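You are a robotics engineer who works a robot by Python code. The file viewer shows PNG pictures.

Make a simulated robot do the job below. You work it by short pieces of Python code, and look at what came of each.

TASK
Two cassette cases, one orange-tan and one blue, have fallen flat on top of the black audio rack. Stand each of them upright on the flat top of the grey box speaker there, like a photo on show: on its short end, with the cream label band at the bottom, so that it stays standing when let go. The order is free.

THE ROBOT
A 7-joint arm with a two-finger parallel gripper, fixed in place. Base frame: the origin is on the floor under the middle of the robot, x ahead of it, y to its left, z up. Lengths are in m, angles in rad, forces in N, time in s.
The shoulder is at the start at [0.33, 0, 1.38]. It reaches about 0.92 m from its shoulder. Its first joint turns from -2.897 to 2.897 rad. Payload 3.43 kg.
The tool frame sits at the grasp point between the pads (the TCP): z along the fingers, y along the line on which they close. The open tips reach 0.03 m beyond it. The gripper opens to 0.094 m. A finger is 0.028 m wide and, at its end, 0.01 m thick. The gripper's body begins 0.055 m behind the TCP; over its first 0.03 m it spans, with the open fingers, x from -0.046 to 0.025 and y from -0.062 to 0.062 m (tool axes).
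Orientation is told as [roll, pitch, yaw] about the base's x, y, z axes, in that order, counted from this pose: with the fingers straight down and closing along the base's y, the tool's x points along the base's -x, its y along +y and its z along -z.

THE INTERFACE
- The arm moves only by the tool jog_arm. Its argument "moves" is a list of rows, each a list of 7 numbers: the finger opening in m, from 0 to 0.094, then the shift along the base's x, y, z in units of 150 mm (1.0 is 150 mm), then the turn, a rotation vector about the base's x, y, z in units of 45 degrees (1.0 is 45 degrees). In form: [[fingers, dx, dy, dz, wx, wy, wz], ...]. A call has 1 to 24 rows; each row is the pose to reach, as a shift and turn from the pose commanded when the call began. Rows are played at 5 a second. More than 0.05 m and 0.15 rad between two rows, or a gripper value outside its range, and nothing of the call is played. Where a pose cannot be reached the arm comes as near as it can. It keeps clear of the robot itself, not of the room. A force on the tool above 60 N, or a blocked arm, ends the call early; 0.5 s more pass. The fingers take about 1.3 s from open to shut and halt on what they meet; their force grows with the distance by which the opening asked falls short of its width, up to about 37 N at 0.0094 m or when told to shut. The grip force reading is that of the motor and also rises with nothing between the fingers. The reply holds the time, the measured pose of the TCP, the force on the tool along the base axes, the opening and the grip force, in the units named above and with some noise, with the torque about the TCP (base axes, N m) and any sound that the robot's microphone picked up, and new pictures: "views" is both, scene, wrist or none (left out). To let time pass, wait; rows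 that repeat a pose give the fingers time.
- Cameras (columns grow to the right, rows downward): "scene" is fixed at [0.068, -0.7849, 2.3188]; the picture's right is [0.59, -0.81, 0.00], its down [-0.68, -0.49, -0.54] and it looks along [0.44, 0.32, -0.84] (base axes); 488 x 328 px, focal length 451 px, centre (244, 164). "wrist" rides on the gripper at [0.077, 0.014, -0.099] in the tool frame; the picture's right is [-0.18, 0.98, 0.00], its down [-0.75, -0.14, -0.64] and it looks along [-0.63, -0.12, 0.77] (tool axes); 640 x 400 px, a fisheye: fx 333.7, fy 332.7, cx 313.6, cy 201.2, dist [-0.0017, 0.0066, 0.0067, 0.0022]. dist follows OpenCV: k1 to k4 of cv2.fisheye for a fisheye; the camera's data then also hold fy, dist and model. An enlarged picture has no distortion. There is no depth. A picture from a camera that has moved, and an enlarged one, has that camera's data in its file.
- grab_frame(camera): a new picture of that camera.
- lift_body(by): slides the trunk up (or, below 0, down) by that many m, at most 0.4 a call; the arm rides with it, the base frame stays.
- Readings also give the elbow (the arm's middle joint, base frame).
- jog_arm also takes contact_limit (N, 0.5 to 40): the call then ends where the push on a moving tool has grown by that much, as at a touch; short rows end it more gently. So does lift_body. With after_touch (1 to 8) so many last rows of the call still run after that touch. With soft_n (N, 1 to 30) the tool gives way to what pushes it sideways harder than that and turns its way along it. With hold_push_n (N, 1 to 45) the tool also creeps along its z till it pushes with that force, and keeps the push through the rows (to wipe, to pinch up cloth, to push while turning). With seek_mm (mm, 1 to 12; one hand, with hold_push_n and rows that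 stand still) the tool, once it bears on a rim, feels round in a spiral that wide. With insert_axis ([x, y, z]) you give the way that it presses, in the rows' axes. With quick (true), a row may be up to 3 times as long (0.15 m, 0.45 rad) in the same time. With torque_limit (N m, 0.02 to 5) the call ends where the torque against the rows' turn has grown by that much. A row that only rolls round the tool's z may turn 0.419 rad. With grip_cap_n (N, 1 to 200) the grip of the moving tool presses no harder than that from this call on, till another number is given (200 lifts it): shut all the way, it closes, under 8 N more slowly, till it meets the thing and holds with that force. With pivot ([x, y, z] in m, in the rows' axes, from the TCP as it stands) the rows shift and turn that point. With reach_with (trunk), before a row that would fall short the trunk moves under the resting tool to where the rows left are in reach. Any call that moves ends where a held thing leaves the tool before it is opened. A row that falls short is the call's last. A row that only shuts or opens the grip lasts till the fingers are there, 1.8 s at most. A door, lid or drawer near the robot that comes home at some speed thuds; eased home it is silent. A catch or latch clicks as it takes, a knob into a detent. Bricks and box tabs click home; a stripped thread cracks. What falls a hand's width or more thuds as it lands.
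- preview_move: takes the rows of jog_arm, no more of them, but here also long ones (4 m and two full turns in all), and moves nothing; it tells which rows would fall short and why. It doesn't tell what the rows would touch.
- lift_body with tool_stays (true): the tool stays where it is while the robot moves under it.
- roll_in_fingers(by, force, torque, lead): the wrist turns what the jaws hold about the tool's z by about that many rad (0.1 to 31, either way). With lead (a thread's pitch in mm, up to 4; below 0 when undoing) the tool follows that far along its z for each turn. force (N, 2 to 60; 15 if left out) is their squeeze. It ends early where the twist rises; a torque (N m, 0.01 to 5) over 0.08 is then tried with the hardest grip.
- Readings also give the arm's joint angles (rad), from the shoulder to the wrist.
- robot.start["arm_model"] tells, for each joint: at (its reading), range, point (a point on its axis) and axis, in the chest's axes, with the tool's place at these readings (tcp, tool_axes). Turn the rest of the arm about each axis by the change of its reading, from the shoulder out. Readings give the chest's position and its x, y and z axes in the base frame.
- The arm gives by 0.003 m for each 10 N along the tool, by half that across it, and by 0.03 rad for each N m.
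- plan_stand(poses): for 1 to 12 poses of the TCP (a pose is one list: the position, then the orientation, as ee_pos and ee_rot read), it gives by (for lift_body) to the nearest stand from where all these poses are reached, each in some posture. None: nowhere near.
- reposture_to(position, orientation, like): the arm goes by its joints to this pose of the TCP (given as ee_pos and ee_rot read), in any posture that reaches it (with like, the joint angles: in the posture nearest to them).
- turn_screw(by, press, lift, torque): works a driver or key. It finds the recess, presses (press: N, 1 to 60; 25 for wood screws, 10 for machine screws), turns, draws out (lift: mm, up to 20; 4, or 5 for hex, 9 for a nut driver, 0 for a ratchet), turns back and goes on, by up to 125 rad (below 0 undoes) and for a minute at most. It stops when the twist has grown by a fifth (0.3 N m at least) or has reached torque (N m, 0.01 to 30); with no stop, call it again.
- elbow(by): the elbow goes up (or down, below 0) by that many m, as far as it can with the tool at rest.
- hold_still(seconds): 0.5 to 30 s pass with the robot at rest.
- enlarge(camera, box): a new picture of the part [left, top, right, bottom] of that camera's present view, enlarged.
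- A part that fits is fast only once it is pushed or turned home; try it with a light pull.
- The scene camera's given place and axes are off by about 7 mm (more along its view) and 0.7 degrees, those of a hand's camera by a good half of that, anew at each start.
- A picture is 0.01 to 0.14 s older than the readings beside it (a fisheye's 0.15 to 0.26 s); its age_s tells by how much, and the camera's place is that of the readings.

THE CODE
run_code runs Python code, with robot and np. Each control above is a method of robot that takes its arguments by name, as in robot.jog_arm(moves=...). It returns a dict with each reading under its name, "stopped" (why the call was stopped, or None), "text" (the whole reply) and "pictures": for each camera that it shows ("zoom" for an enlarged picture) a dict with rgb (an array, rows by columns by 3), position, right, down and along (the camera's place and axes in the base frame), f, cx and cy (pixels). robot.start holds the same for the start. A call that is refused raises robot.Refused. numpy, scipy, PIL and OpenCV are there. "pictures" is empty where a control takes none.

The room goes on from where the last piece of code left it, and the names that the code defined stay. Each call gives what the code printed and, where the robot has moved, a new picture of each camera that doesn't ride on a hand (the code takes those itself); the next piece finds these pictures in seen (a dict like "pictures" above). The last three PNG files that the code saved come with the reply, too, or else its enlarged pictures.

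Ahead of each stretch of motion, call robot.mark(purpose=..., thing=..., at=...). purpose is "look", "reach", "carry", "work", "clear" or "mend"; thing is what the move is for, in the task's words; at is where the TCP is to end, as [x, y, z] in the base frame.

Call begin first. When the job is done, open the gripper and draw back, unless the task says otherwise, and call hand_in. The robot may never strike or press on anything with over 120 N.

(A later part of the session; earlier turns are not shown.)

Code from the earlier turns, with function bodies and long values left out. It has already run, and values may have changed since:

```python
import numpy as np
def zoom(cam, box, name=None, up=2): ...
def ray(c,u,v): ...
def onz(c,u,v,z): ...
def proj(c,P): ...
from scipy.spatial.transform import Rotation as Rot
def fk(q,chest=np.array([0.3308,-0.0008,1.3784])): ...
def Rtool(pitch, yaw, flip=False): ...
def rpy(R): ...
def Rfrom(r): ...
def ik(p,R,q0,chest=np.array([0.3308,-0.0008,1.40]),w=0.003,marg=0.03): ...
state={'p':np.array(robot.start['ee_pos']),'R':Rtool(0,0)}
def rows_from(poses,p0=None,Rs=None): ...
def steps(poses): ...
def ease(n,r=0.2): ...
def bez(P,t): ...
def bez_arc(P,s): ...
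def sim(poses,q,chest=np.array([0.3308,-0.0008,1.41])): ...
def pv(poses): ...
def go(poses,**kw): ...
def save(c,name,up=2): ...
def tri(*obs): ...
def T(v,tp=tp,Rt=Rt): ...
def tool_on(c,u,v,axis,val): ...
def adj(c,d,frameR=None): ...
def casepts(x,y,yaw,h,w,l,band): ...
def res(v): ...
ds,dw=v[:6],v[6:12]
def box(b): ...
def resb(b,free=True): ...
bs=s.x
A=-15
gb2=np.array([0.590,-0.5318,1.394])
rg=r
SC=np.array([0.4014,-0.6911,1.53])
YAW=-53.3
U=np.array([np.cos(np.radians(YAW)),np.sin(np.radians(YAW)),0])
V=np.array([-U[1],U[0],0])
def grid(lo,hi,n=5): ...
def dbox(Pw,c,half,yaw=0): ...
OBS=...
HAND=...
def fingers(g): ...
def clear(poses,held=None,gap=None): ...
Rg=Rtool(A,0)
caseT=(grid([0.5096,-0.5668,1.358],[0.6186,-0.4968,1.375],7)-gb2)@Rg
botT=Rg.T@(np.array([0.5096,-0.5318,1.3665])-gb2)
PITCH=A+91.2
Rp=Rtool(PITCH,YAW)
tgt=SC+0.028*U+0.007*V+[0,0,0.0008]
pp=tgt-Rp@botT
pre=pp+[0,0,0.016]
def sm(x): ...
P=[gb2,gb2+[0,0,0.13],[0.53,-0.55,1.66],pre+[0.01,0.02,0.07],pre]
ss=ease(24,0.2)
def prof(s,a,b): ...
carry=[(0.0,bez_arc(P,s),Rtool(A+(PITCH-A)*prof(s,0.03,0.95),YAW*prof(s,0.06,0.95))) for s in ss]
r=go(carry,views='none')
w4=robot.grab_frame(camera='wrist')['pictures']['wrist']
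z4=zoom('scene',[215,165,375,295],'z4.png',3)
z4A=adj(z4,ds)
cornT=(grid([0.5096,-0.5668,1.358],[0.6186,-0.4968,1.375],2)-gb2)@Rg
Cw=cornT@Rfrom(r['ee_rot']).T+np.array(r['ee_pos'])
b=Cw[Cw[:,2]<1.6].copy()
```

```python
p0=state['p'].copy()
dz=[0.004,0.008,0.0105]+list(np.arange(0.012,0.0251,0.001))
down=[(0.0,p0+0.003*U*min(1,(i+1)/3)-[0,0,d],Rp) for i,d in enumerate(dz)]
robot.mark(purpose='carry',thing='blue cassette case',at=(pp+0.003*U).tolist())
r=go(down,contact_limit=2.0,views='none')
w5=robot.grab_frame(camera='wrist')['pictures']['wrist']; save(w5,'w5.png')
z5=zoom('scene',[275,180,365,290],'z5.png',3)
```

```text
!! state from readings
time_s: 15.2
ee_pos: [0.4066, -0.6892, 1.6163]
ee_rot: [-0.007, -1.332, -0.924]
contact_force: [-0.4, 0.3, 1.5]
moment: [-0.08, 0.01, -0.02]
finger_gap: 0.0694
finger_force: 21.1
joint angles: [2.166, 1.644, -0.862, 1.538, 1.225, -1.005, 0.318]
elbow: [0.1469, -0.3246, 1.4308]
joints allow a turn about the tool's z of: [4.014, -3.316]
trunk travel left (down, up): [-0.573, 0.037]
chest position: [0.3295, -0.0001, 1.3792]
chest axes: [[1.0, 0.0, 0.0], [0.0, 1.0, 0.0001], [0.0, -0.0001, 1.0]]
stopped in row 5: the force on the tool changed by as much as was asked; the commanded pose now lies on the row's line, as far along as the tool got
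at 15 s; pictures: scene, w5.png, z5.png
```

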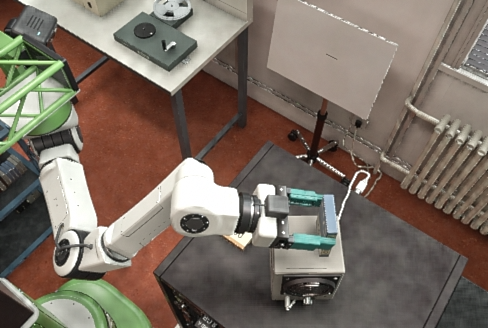

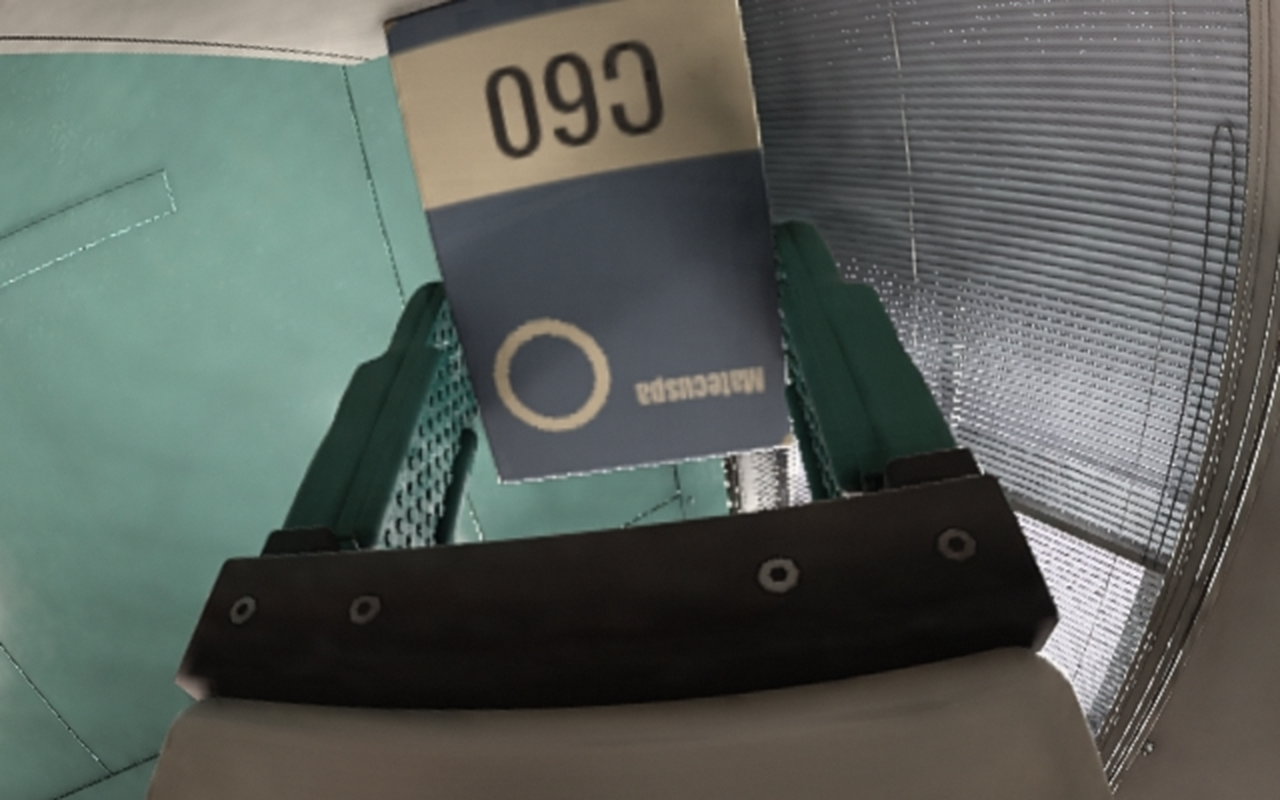

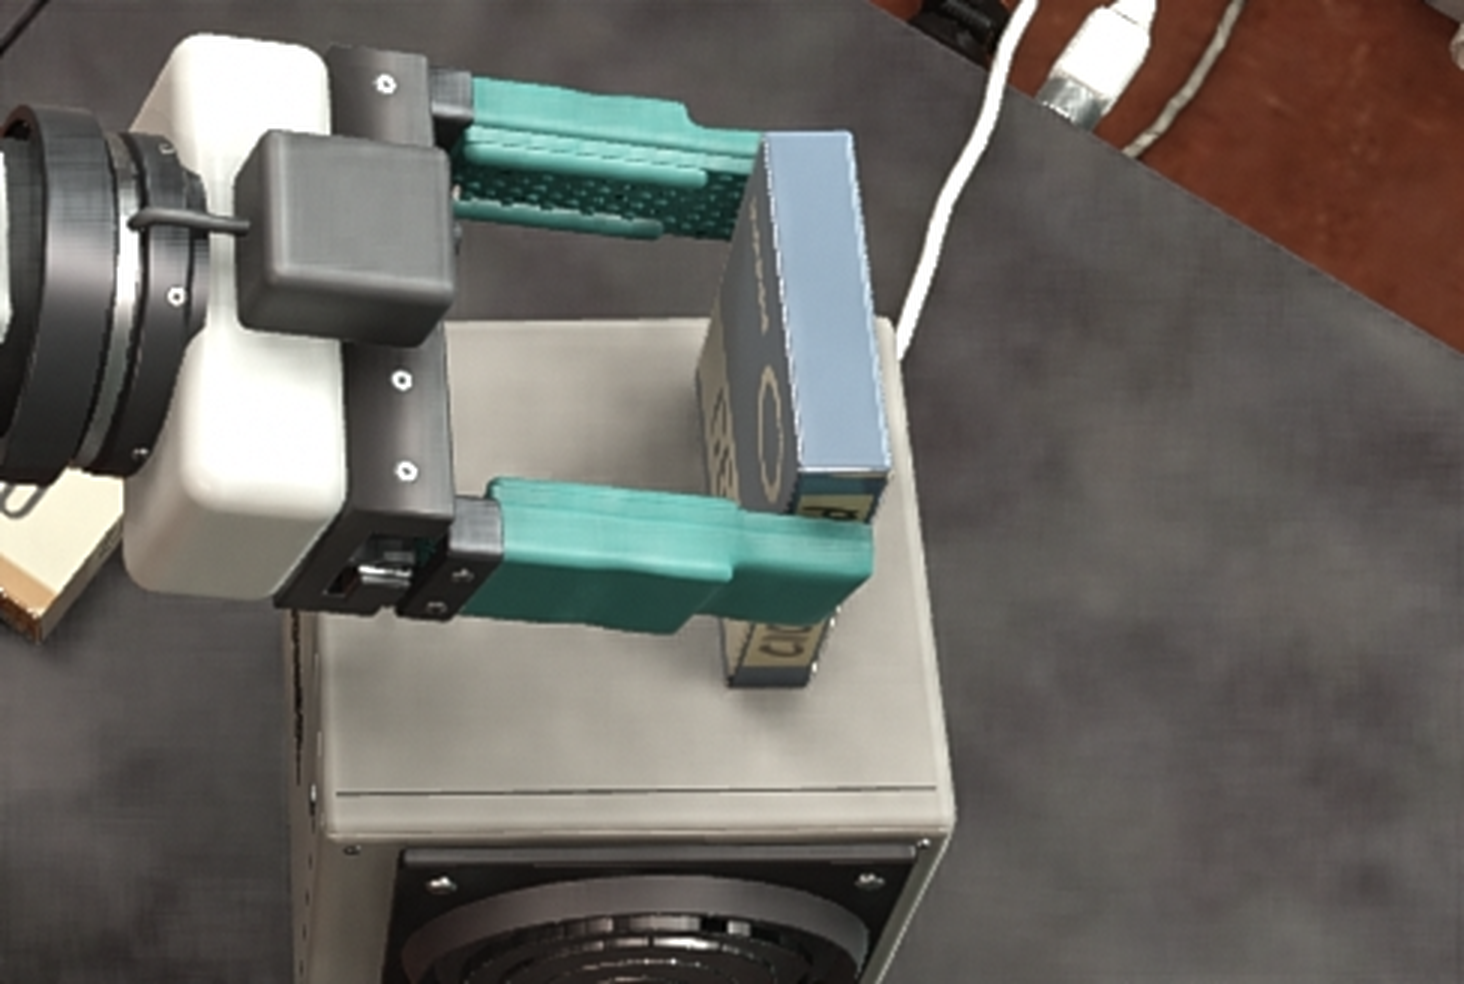

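```python
state['R']=Rp; pb=state['p'].copy()
robot.mark(purpose='clear',thing='blue cassette case',at=(pb-0.06*U+[0,0,0.012]).tolist())
r=go([(0.074,pb,Rp),(0.094,pb,Rp)],views='none')
w6=robot.grab_frame(camera='wrist')['pictures']['wrist']; save(w6,'w6.png')
z6=zoom('scene',[275,180,365,290],'z6.png',3)
```

```text
time_s: 16.8
ee_pos: [0.4062, -0.6889, 1.6165]
ee_rot: [-0.006, -1.329, -0.925]
contact_force: [-0.4, -0.1, 0.6]
mean force: [0.03, 0.05, 0.42]
moment: [0.0, -0.03, -0.01]
finger_gap: 0.0942
finger_force: 0.1
joint angles: [2.166, 1.644, -0.86, 1.539, 1.227, -1.005, 0.318]
elbow: [0.1469, -0.3246, 1.4308]
joints allow a turn about the tool's z of: [4.014, -3.316]
trunk travel left (down, up): [-0.573, 0.037]
chest position: [0.3296, -0.0002, 1.3792]
chest axes: [[1.0, 0.0, -0.0001], [0.0, 1.0, 0.0001], [0.0001, -0.0001, 1.0]]
at 17 s; pictures: scene, w6.png, z6.png
```

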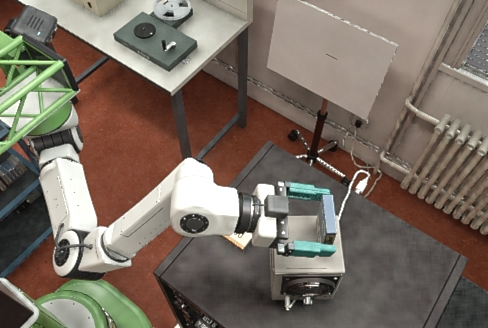

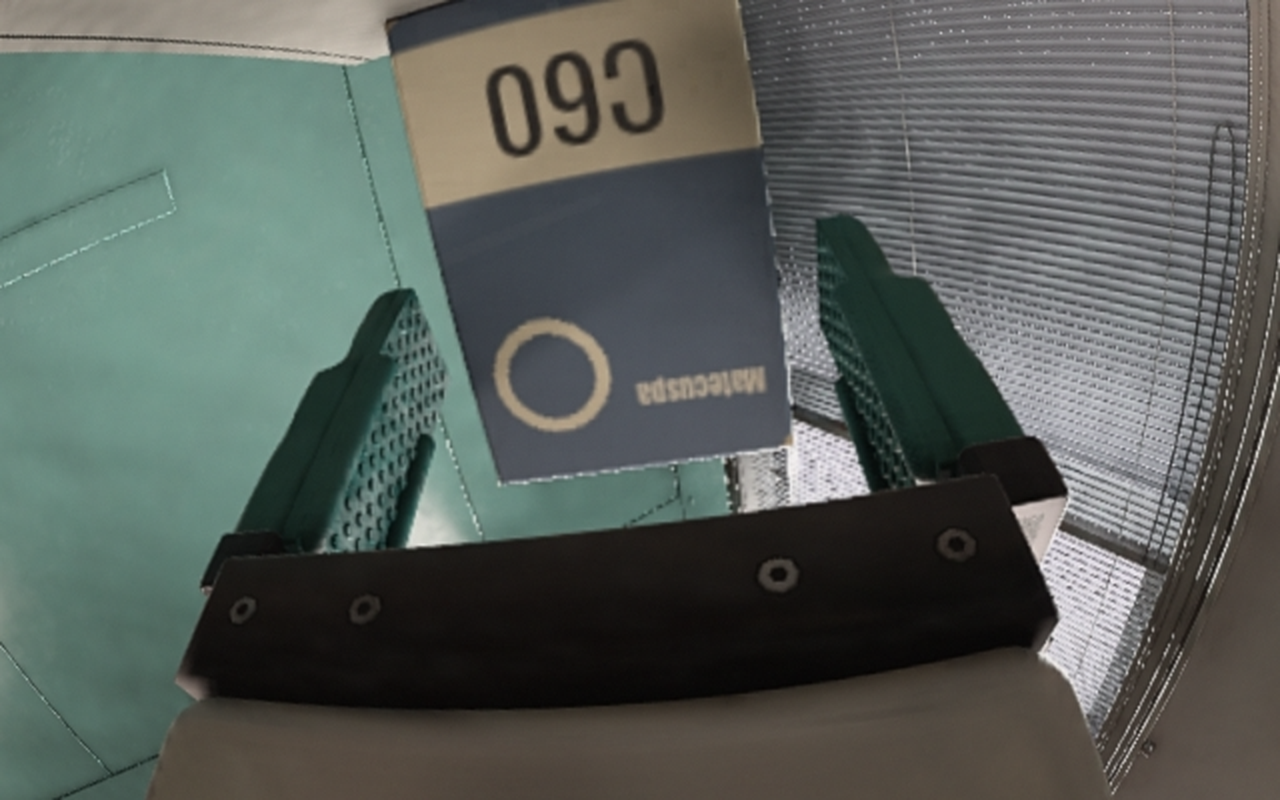

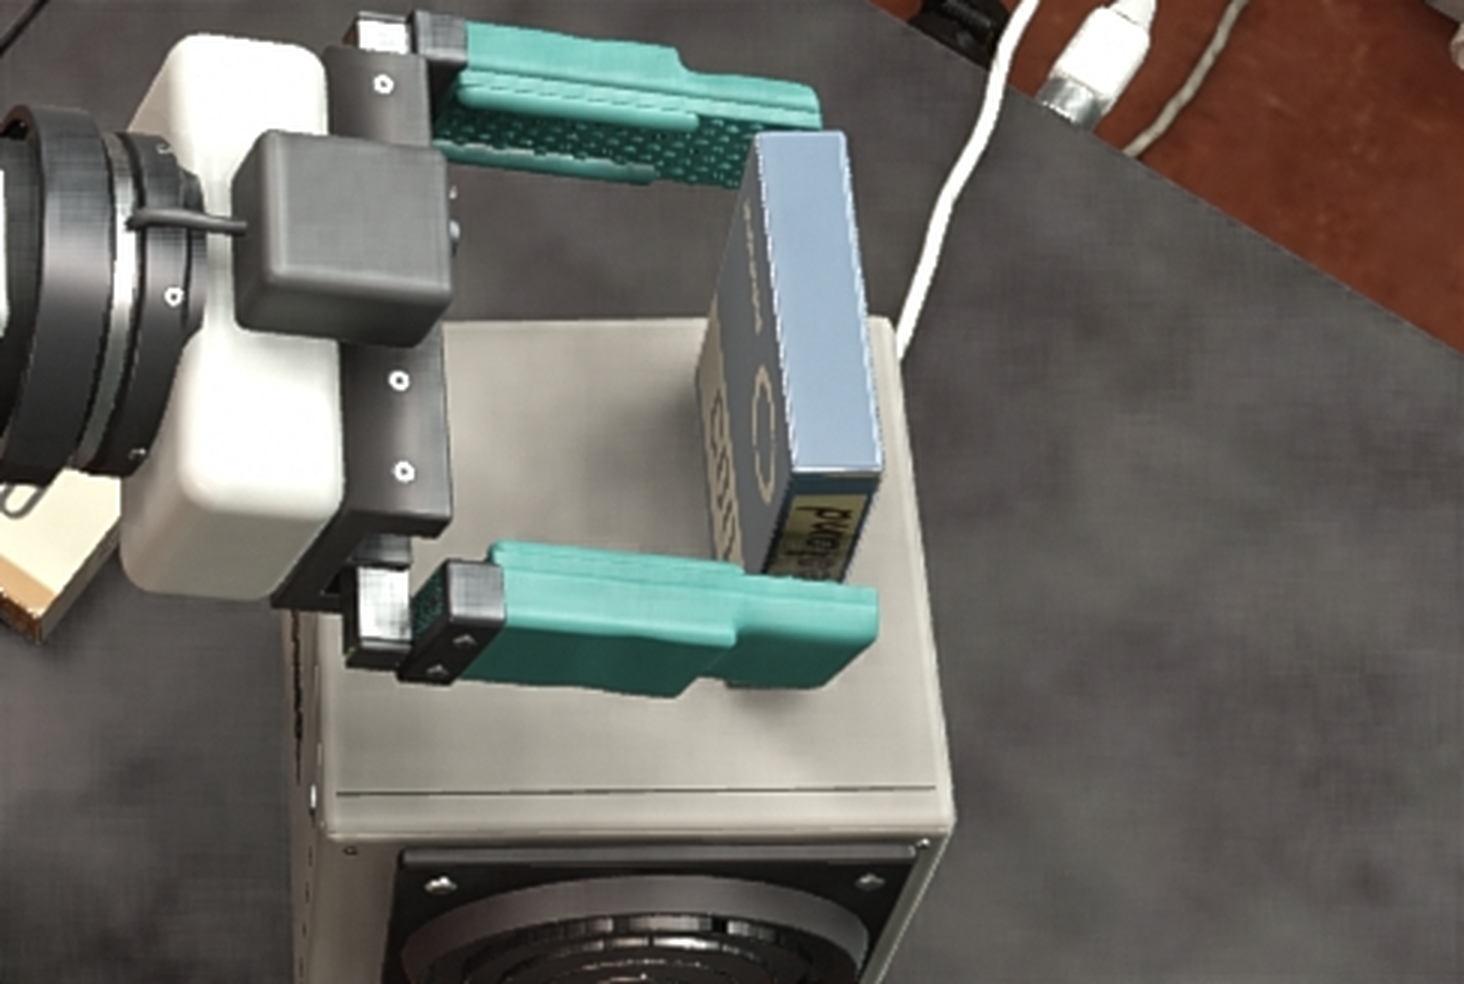

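```python
SC2=SC+0.003*U+[0,0,0.005]
OBS['spk']=(SC2-[0,0,0.088],np.array([0.064,0.058,0.089]),YAW)
bb=pb+Rp@botT
OBS['blue']=(bb+[0,0,0.0545]-0.0017*U,np.array([0.0105,0.035,0.0545]),YAW)
go_=np.array([0.451,-0.532,1.394]); preo=np.array([0.459,-0.530,1.440])
P=[pb,pb-0.13*U+[0,0,0.02],[0.41,-0.51,1.60],[0.468,-0.515,1.52],preo]
ss=ease(24,0.18)
back=[(0.094,bez_arc(P,s),Rtool(PITCH+(-9-PITCH)*prof(s,0.08,1.0),YAW*(1-prof(s,0.12,0.92)))) for s in ss]
print(steps(back),pv(back)); print(pv(back[1::2]+[(0.094,go_,Rg)])); clear(back+[(0.094,go_,Rg)])
_=sim(back,np.array(r['joint angles']),np.array([0.33,0,1.381]))
```

```text
(np.float64(0.01644819995542213), 0.12384227970648792) every row is in reach
every row is in reach
[ 0.405 -0.687  1.617] spk:0.046 rack:0.182 orange:0.166 blue:0.012
[ 0.402 -0.683  1.617] spk:0.051 rack:0.183 orange:0.166 blue:0.012
[ 0.396 -0.674  1.619] spk:0.062 rack:0.184 orange:0.167 blue:0.011
[ 0.389 -0.661  1.62 ] spk:0.063 rack:0.187 orange:0.171 blue:0.020
[ 0.383 -0.646  1.621] spk:0.063 rack:0.194 orange:0.179 blue:0.033
[ 0.379 -0.63   1.621] spk:0.061 rack:0.201 orange:0.188 blue:0.045
[ 0.377 -0.613  1.619] spk:0.058 rack:0.208 orange:0.197 blue:0.056
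[ 0.378 -0.597  1.616] spk:0.053 rack:0.214 orange:0.206 blue:0.065
[ 0.381 -0.582  1.611] spk:0.047 rack:0.220 orange:0.207 blue:0.072
[ 0.387 -0.568  1.604] spk:0.040 rack:0.216 orange:0.199 blue:0.077
[ 0.394 -0.557  1.595] spk:0.034 rack:0.206 orange:0.189 blue:0.080
[ 0.403 -0.547  1.585] spk:0.027 rack:0.195 orange:0.178 blue:0.081
[ 0.412 -0.538  1.574] spk:0.017 rack:0.183 orange:0.166 blue:0.082
[ 0.421 -0.532  1.562] spk:0.013 rack:0.171 orange:0.154 blue:0.085
[ 0.43  -0.528  1.549] spk:0.020 rack:0.158 orange:0.141 blue:0.086
[ 0.438 -0.524  1.535] spk:0.025 rack:0.144 orange:0.127 blue:0.088
[ 0.445 -0.523  1.52 ] spk:0.027 rack:0.130 orange:0.113 blue:0.092
[ 0.451 -0.522  1.505] spk:0.030 rack:0.116 orange:0.099 blue:0.094
[ 0.456 -0.523  1.489] spk:0.025 rack:0.101 orange:0.084 blue:0.094
[ 0.459 -0.525  1.473] spk:0.028 rack:0.084 orange:0.067 blue:0.092
[ 0.46  -0.527  1.458] spk:0.030 rack:0.069 orange:0.052 blue:0.090
[ 0.46  -0.529  1.448] spk:0.031 rack:0.058 orange:0.042 blue:0.088
[ 0.459 -0.53   1.442] spk:0.030 rack:0.052 orange:0.037 blue:0.087
[ 0.459 -0.53   1.44 ] spk:0.030 rack:0.050 orange:0.035 blue:0.087
[ 0.451 -0.532  1.394] spk:0.023 rack:0.003 orange:0.011 blue:0.090
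[ 0.405 -0.687  1.617] [ 2.17  1.64 -0.86  1.54  1.23 -1.    0.32] 0.0 [ 0.145 -0.32   1.43 ]
[ 0.402 -0.683  1.617] [ 2.18  1.63 -0.86  1.56  1.23 -1.01  0.32] 0.0 [ 0.141 -0.318  1.429]
[ 0.396 -0.674  1.619] [ 2.2   1.63 -0.85  1.6   1.23 -1.02  0.33] 0.0 [ 0.134 -0.314  1.428]
[ 0.389 -0.661  1.62 ] [ 2.23  1.63 -0.84  1.63  1.25 -1.05  0.35] 0.0 [ 0.124 -0.308  1.429]
[ 0.383 -0.646  1.621] [ 2.26  1.65 -0.82  1.65  1.33 -1.11  0.33] 0.0 [ 0.117 -0.301  1.437]
[ 0.379 -0.63   1.621] [ 2.28  1.68 -0.79  1.65  1.42 -1.18  0.29] 0.0 [ 0.111 -0.295  1.446]
[ 0.377 -0.613  1.619] [ 2.29  1.7  -0.77  1.64  1.51 -1.26  0.24] 0.0 [ 0.109 -0.291  1.456]
[ 0.378 -0.597  1.616] [ 2.3   1.73 -0.75  1.62  1.61 -1.34  0.2 ] 0.0 [ 0.109 -0.288  1.466]
[ 0.381 -0.582  1.611] [ 2.29  1.76 -0.74  1.6   1.69 -1.43  0.15] 0.0 [ 0.112 -0.287  1.477]
[ 0.387 -0.568  1.604] [ 2.28  1.78 -0.74  1.57  1.76 -1.52  0.11] 0.0 [ 0.118 -0.288  1.487]
[ 0.394 -0.557  1.595] [ 2.25  1.81 -0.75  1.54  1.82 -1.6   0.06] 0.0 [ 0.126 -0.291  1.497]
[ 0.403 -0.547  1.585] [ 2.22  1.84 -0.77  1.5   1.87 -1.69  0.01] 0.0 [ 0.138 -0.295  1.505]
[ 0.412 -0.538  1.574] [ 2.19  1.86 -0.8   1.47  1.91 -1.77 -0.04] 0.0 [ 0.15  -0.299  1.513]
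[ 0.421 -0.532  1.562] [ 2.15  1.88 -0.84  1.45  1.93 -1.84 -0.08] 0.0 [ 0.164 -0.305  1.519]
[ 0.43  -0.528  1.549] [ 2.11  1.9  -0.88  1.43  1.94 -1.9  -0.13] 0.0 [ 0.179 -0.31   1.523]
[ 0.438 -0.524  1.535] [ 2.07  1.91 -0.93  1.42  1.94 -1.96 -0.18] 0.0 [ 0.193 -0.315  1.526]
[ 0.445 -0.523  1.52 ] [ 2.05  1.94 -1.01  1.42  1.96 -1.98 -0.24] 0.0 [ 0.203 -0.316  1.533]
[ 0.451 -0.522  1.505] [ 2.03  1.97 -1.09  1.42  1.98 -1.98 -0.3 ] 0.0 [ 0.212 -0.316  1.541]
[ 0.456 -0.523  1.489] [ 2.01  1.99 -1.17  1.43  1.98 -1.98 -0.35] 0.0 [ 0.22  -0.316  1.546]
[ 0.459 -0.525  1.473] [ 1.99  2.   -1.23  1.45  1.96 -1.98 -0.38] 0.0 [ 0.227 -0.318  1.547]
[ 0.46  -0.527  1.458] [ 1.97  2.   -1.28  1.46  1.94 -1.98 -0.4 ] 0.0 [ 0.232 -0.321  1.545]
[ 0.46  -0.529  1.448] [ 1.97  1.99 -1.31  1.48  1.93 -1.98 -0.39] 0.0 [ 0.234 -0.323  1.542]
[ 0.459 -0.53   1.442] [ 1.96  1.99 -1.32  1.48  1.92 -1.98 -0.39] 0.0 [ 0.235 -0.324  1.54 ]
[ 0.459 -0.53   1.44 ] [ 1.96  1.99 -1.32  1.48  1.92 -1.98 -0.39] 0.0 [ 0.235 -0.324  1.54 ]
at 17 s; pictures: scene
```

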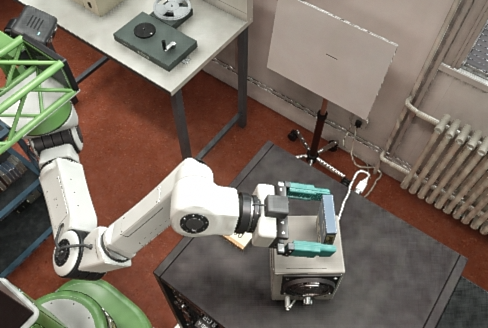

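```python
P=[pb,pb-0.13*U+[0,0,0.025],[0.425,-0.485,1.61],[0.472,-0.505,1.52],preo]
back=[(0.094,bez_arc(P,s),Rtool(PITCH+(-9-PITCH)*prof(s,0.08,1.0),YAW*(1-prof(s,0.12,0.92)))) for s in ss]
t=pv(back); print(steps(back),t)
HD=np.r_[grid([-0.046,-0.065,-0.11],[0.028,0.065,-0.055],15),HAND,fingers(0.094)]
cl=[dbox(HD@R.T+p,*OBS['spk']) for g,p,R in back]; print(np.round(cl,3))
if t.startswith('every') and min(cl)>0.022:
    robot.mark(purpose='reach',thing='orange-tan cassette case',at=go_.tolist())
    r=go(back,views='none')
    w7=robot.grab_frame(camera='wrist')['pictures']['wrist']; save(w7,'w7.png')
    z7=zoom('scene',[200,150,360,290],'z7.png',3)
```

```text
(np.float64(0.017210218281393373), 0.12384227970648792) every row is in reach
[0.046 0.052 0.063 0.065 0.065 0.064 0.061 0.057 0.052 0.047 0.042 0.035
 0.026 0.025 0.032 0.037 0.038 0.039 0.032 0.032 0.033 0.032 0.031 0.03 ]
time_s: 21.9
ee_pos: [0.4601, -0.5295, 1.44]
ee_rot: [0.001, 0.155, 0.0]
contact_force: [-0.4, -0.3, 0.4]
moment: [-0.03, 0.03, 0.0]
finger_gap: 0.0942
finger_force: 0.1
joint angles: [1.955, 1.967, -1.29, 1.482, 1.897, -2.009, -0.38]
elbow: [0.2398, -0.3256, 1.5282]
joints allow a turn about the tool's z of: [1.222, -2.618]
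trunk travel left (down, up): [-0.573, 0.037]
chest position: [0.3296, -0.0002, 1.3792]
chest axes: [[1.0, 0.0, -0.0001], [0.0, 1.0, 0.0001], [0.0001, -0.0001, 1.0]]
at 22 s; pictures: scene, w7.png, z7.png
```

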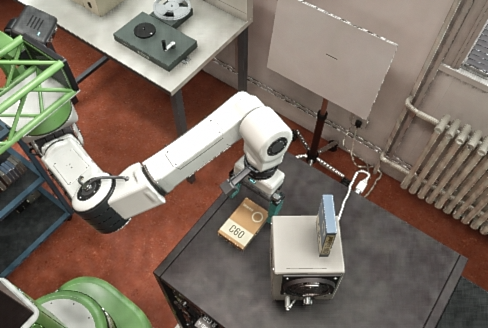

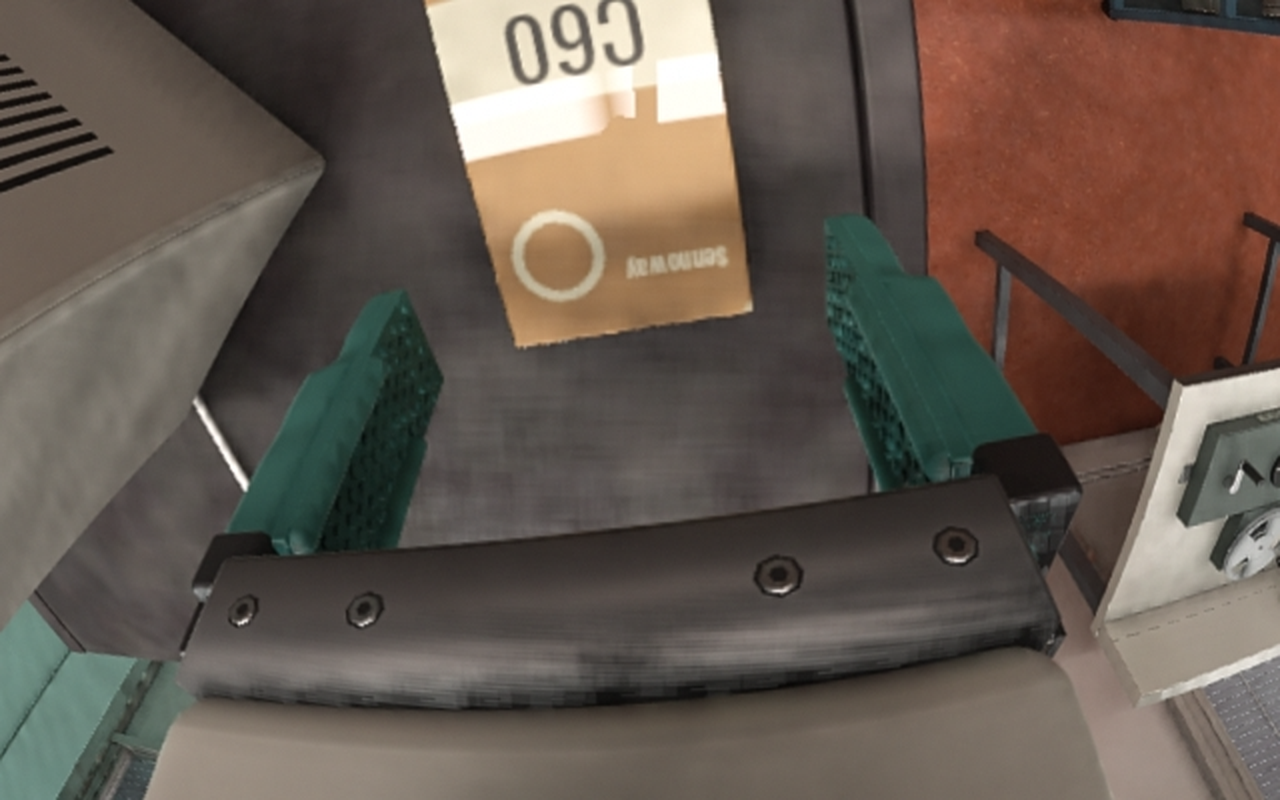

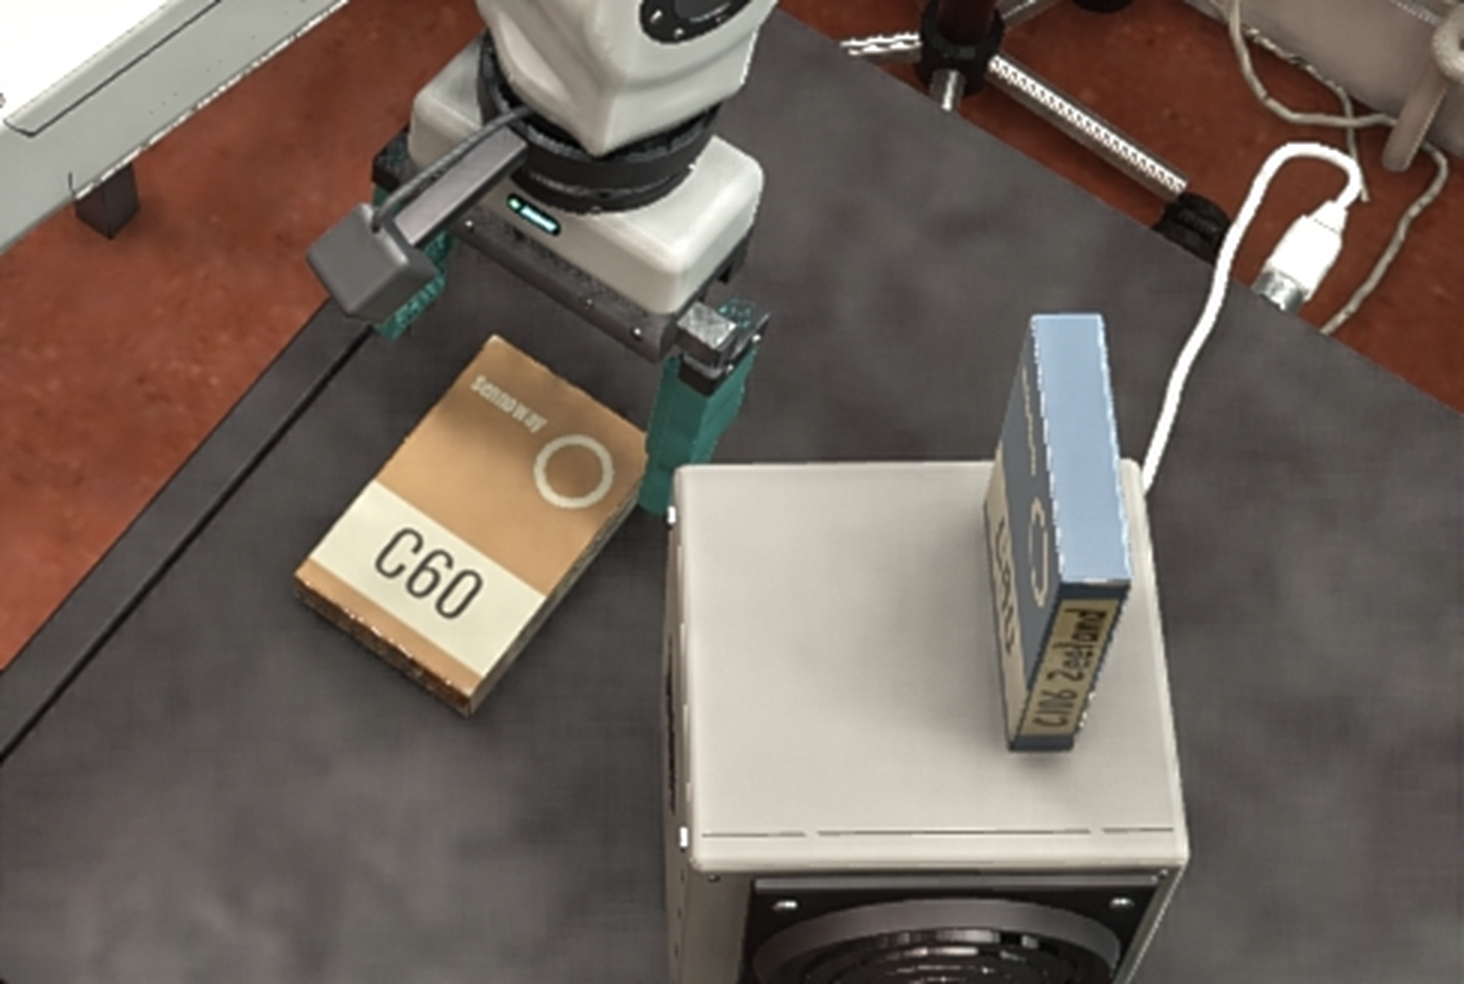

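```python
R7=Rfrom(r['ee_rot']); w7A=adj(w7,dw,R7)
Y=np.array([onz(w7A,a[0]/2,a[1]/2,1.375) for a in [(752,310),(516,349),(710,0),(426,3)]]); print(Y,np.linalg.norm(Y[0]-Y[1]))
print('speaker foot corner',onz(w7A,325/2,162/2,1.362), box(bs)([-.0633,.057,-0.163]))
print(np.array(r['ee_pos'])-state['p'])
```

```text
[[ 0.4787 -0.4974  1.375 ]
 [ 0.4797 -0.5675  1.375 ]
 [ 0.3921 -0.4969  1.375 ]
 [ 0.3772 -0.5673  1.375 ]] 0.07009212750087833
speaker foot corner [ 0.4123 -0.6148  1.362 ] [ 0.4112 -0.6109  1.3647]
[0.0011 0.0005 0.    ]
at 22 s; pictures: none, as the robot has not moved
```

```python
go_=np.array([0.4504,-0.5326,1.394])
p0=state['p'].copy()
P=[p0,[0.456,-0.5326,1.42],go_]
path=[(0.094-0.005*s,bez_arc(P,s),Rtool(-9+(A+9)*min(1,s/0.85),0)) for s in ease(7,0.3)]
path+=[(0.0,go_,Rg)]
t=pv(path); print(t)
if t.startswith('every'):
    robot.mark(purpose='reach',thing='orange-tan cassette case',at=go_.tolist())
    r=go(path,grip_cap_n=22,views='none'); rg2=r
    w8=robot.grab_frame(camera='wrist')['pictures']['wrist']; save(w8,'w8.png')
    z8=zoom('scene',[200,160,310,260],'z8.png',2)
```

```text
every row is in reach
time_s: 25.2
ee_pos: [0.4517, -0.5305, 1.395]
ee_rot: [0.001, 0.259, 0.003]
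contact_force: [0.4, -0.6, 1.7]
moment: [-0.04, -0.05, 0.01]
finger_gap: 0.0694
finger_force: 21.2
joint angles: [1.963, 1.951, -1.401, 1.564, 1.862, -1.974, -0.363]
elbow: [0.2326, -0.3308, 1.5192]
joints allow a turn about the tool's z of: [1.571, -2.618]
trunk travel left (down, up): [-0.573, 0.037]
chest position: [0.3296, -0.0001, 1.3788]
chest axes: [[1.0, 0.0, -0.0001], [0.0, 1.0, 0.0001], [0.0001, -0.0001, 1.0]]
at 25 s; pictures: scene, w8.png, z8.png
```

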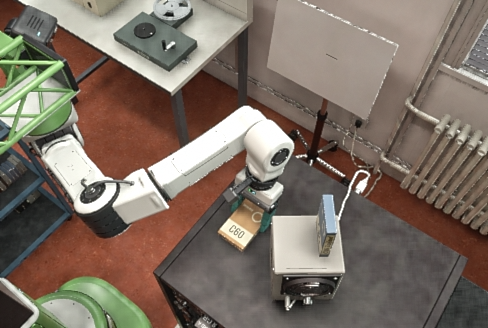

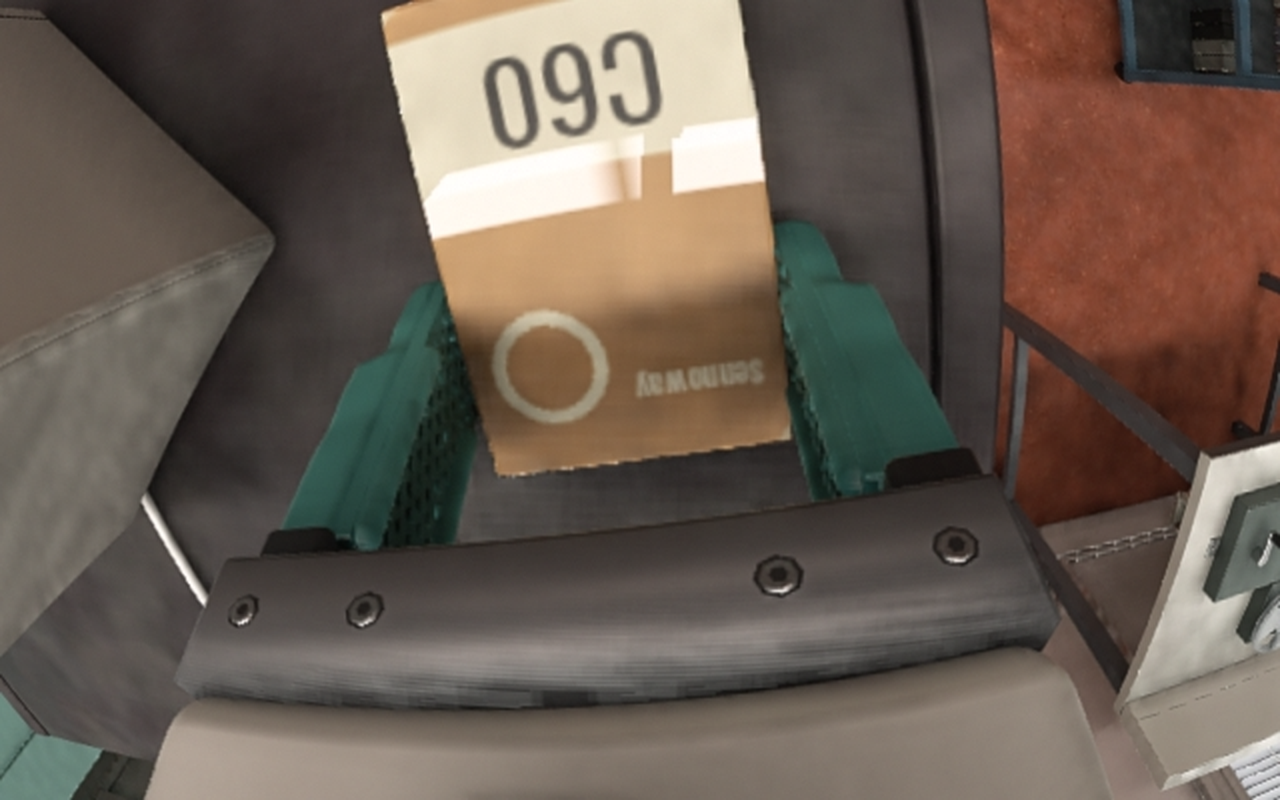

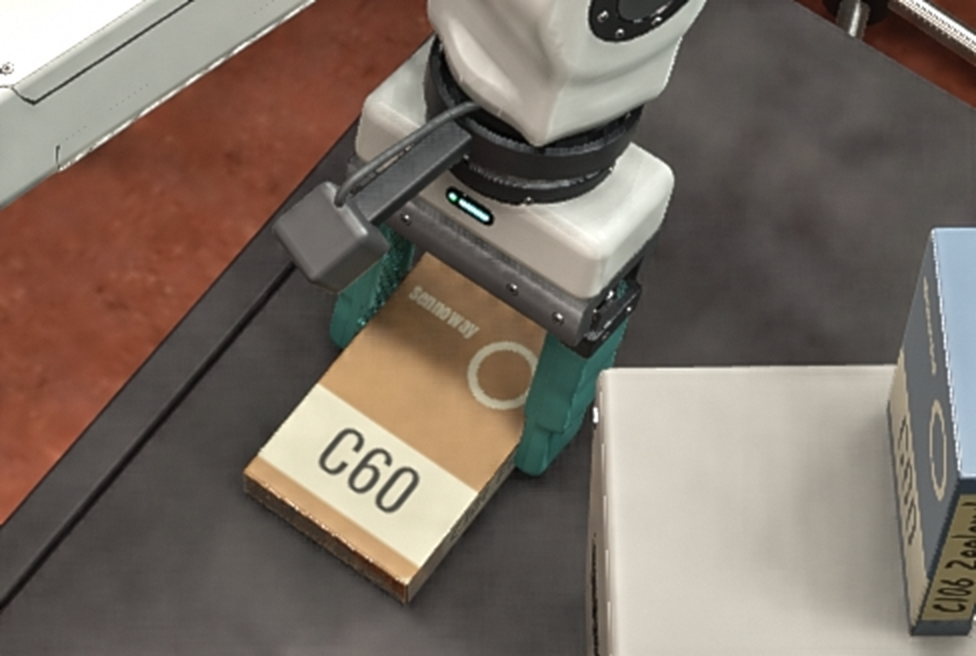

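```python
caseT2=(grid([0.3684,-0.5676,1.3575],[0.4774,-0.4976,1.3745],11)-go_)@Rg
botT2=Rg.T@(np.array([0.3684,-0.5326,1.366])-go_)
PITCH2=A+91.6; Rp2=Rtool(PITCH2,YAW)
tgt2=bb-0.056*U-0.008*V+[0,0,-0.0017]
pp2=tgt2-Rp2@botT2; pre2=pp2+[0,0,0.012]; print(bb,tgt2,pp2)
OBS.pop('orange',None)
P=[go_,go_+[0.005,0.02,0.13],[0.41,-0.50,1.67],pre2-0.03*U+[0,0,0.055],pre2]
ss=ease(24,0.2)
carry2=[(0.0,bez_arc(P,s),Rtool(A+(PITCH2-A)*prof(s,0.03,0.92),YAW*prof(s,0.10,0.92))) for s in ss]
print(steps(carry2),pv(carry2)); clear(carry2,caseT2,0.07)
```

```text
[ 0.424  -0.7126  1.5365] [ 0.3842 -0.6725  1.5348] [ 0.3661 -0.6482  1.616 ]
(np.float64(0.0188591580948634), 0.13496007753731548) every row is in reach
[ 0.45  -0.532  1.396] spk:0.027/0.040 rack:0.006/0.002 blue:0.089/0.197
[ 0.451 -0.531  1.402] spk:0.028/0.041 rack:0.011/0.007 blue:0.088/0.193
[ 0.451 -0.53   1.413] spk:0.028/0.043 rack:0.022/0.016 blue:0.088/0.185
[ 0.45  -0.528  1.428] spk:0.027/0.045 rack:0.038/0.028 blue:0.089/0.175
[ 0.449 -0.525  1.447] spk:0.023/0.048 rack:0.057/0.041 blue:0.091/0.163
[ 0.448 -0.524  1.465] spk:0.022/0.051 rack:0.077/0.054 blue:0.093/0.151
[ 0.446 -0.522  1.484] spk:0.024/0.054 rack:0.095/0.066 blue:0.093/0.139
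[ 0.443 -0.522  1.503] spk:0.032/0.055 rack:0.113/0.078 blue:0.092/0.129
[ 0.439 -0.522  1.521] spk:0.040/0.055 rack:0.131/0.091 blue:0.090/0.121
[ 0.435 -0.523  1.54 ] spk:0.037/0.052 rack:0.149/0.104 blue:0.090/0.115
[ 0.43  -0.525  1.558] spk:0.033/0.048 rack:0.167/0.117 blue:0.094/0.108
[ 0.424 -0.529  1.575] spk:0.031/0.042 rack:0.184/0.131 blue:0.097/0.102
[ 0.417 -0.534  1.592] spk:0.037/0.038 rack:0.202/0.146 blue:0.093/0.095
[ 0.41  -0.541  1.608] spk:0.049/0.037 rack:0.219/0.161 blue:0.090/0.089
[ 0.402 -0.549  1.623] spk:0.062/0.036 rack:0.236/0.175 blue:0.087/0.083
[ 0.394 -0.561  1.636] spk:0.075/0.031 rack:0.236/0.189 blue:0.085/0.079
[ 0.385 -0.574  1.646] spk:0.085/0.029 rack:0.235/0.200 blue:0.082/0.079
[ 0.377 -0.589  1.652] spk:0.093/0.031 rack:0.232/0.209 blue:0.078/0.075
[ 0.37  -0.607  1.654] spk:0.096/0.035 rack:0.226/0.213 blue:0.072/0.068
[ 0.365 -0.624  1.651] spk:0.094/0.033 rack:0.216/0.211 blue:0.063/0.056
[ 0.363 -0.637  1.643] spk:0.086/0.025 rack:0.207/0.203 blue:0.052/0.046
[ 0.364 -0.644  1.635] spk:0.078/0.017 rack:0.199/0.195 blue:0.046/0.039
[ 0.365 -0.647  1.63 ] spk:0.073/0.013 rack:0.194/0.191 blue:0.043/0.036
[ 0.366 -0.648  1.628] spk:0.071/0.011 rack:0.192/0.189 blue:0.042/0.035
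at 25 s; pictures: scene
```

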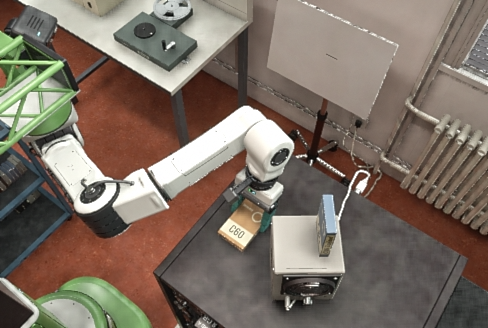

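```python
robot.mark(purpose='carry',thing='orange-tan cassette case',at=pp2.tolist())
r=go(carry2,views='none')
w9=robot.grab_frame(camera='wrist')['pictures']['wrist']; save(w9,'w9.png')
z9=zoom('scene',[245,180,365,290],'z9.png',3)
```

```text
time_s: 30.3
ee_pos: [0.3656, -0.6476, 1.6296]
ee_rot: [-0.011, -1.339, -0.92]
contact_force: [-0.3, 0.1, -1.0]
moment: [0.02, 0.03, -0.03]
finger_gap: 0.0694
finger_force: 21.6
joint angles: [2.361, 1.698, -0.908, 1.679, 1.356, -0.934, 0.372]
elbow: [0.0905, -0.2763, 1.4534]
joints allow a turn about the tool's z of: [4.014, -3.316]
trunk travel left (down, up): [-0.573, 0.037]
chest position: [0.3298, -0.0003, 1.3807]
chest axes: [[1.0, 0.0, -0.0001], [0.0, 1.0, 0.0002], [0.0001, -0.0002, 1.0]]
at 30 s; pictures: scene, w9.png, z9.png
```

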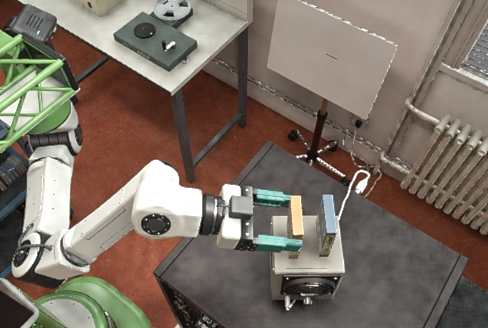

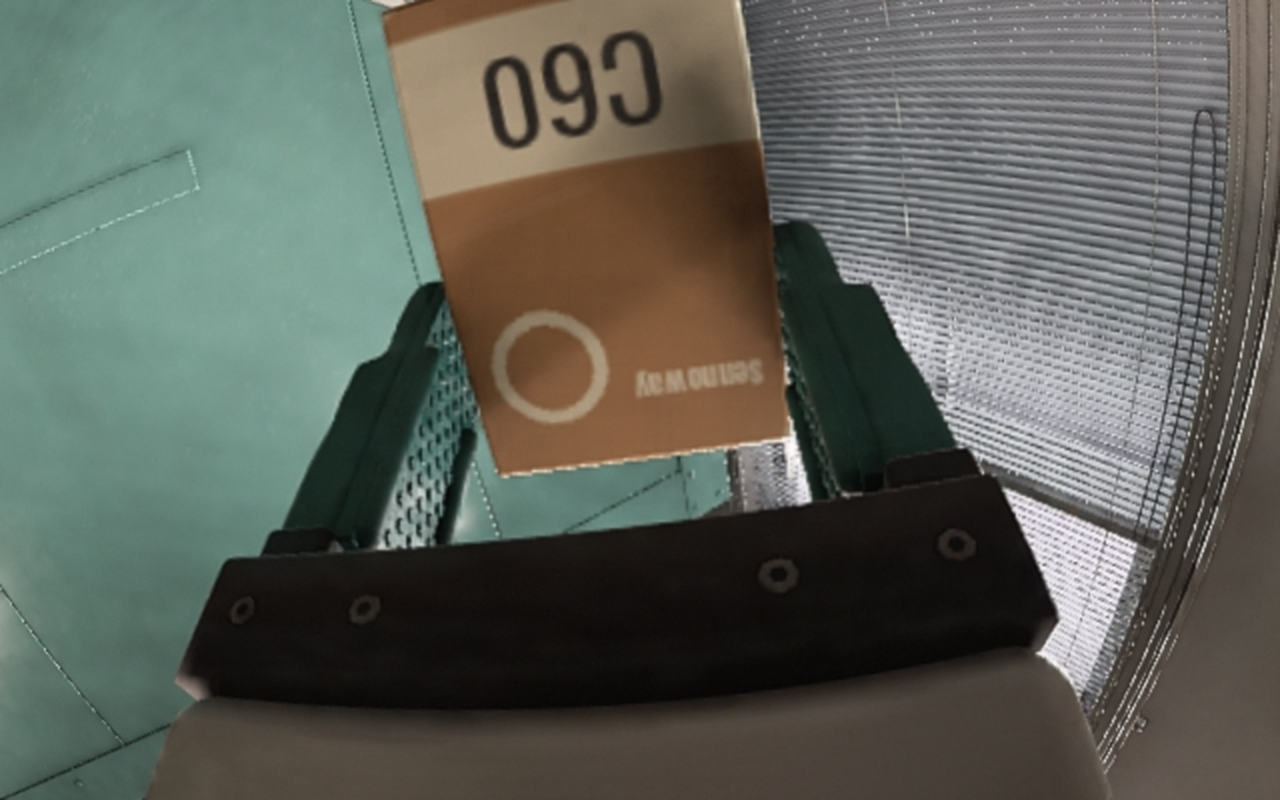

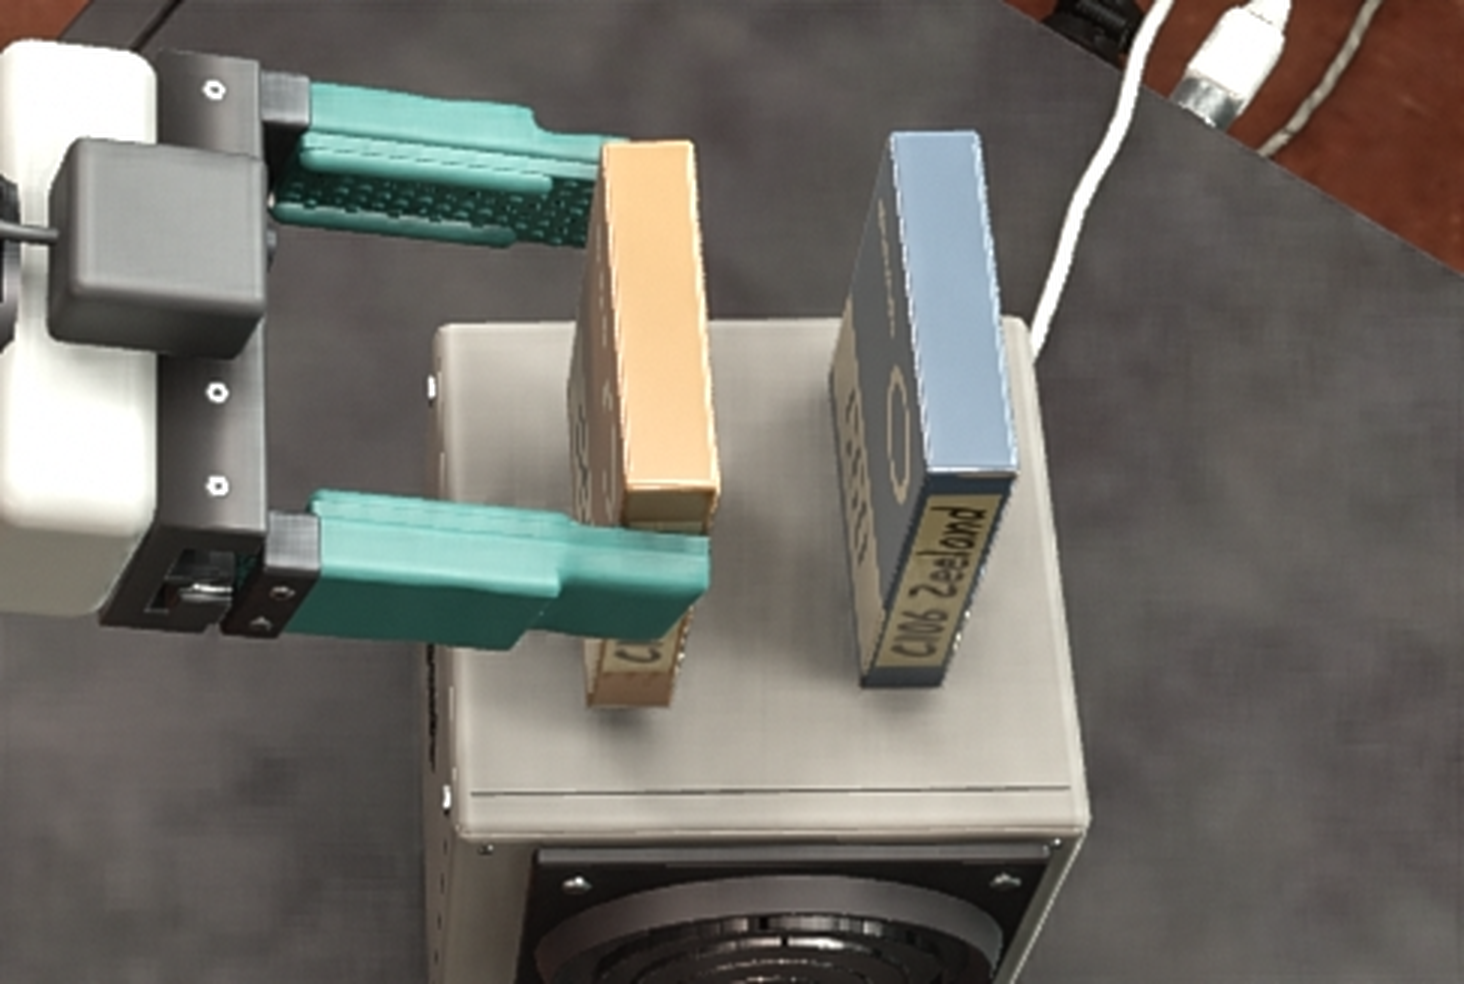

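```python
p0=state['p'].copy()
dz=[0.004,0.0075,0.0095]+list(np.arange(0.011,0.0201,0.001))
down=[(0.0,p0-[0,0,d],Rp2) for d in dz]
robot.mark(purpose='carry',thing='orange-tan cassette case',at=pp2.tolist())
r=go(down,contact_limit=2.0,views='none')
w10=robot.grab_frame(camera='wrist')['pictures']['wrist']; save(w10,'w10.png')
z10=zoom('scene',[245,180,365,290],'z10.png',3)
```

```text
!! state from readings
time_s: 32.5
ee_pos: [0.3672, -0.6471, 1.6162]
ee_rot: [-0.014, -1.341, -0.917]
contact_force: [-0.4, 0.0, 1.7]
moment: [-0.07, 0.03, -0.01]
finger_gap: 0.0694
finger_force: 21.4
joint angles: [2.375, 1.682, -0.93, 1.705, 1.34, -0.913, 0.384]
elbow: [0.0893, -0.2789, 1.4446]
joints allow a turn about the tool's z of: [4.014, -3.316]
trunk travel left (down, up): [-0.575, 0.035]
chest position: [0.3301, 0.0009, 1.3802]
chest axes: [[1.0, 0.0, 0.0], [0.0, 1.0, 0.0001], [0.0, -0.0001, 1.0]]
stopped in row 8: the force on the tool changed by as much as was asked; the commanded pose now lies on the row's line, as far along as the tool got
at 32 s; pictures: scene, w10.png, z10.png
```

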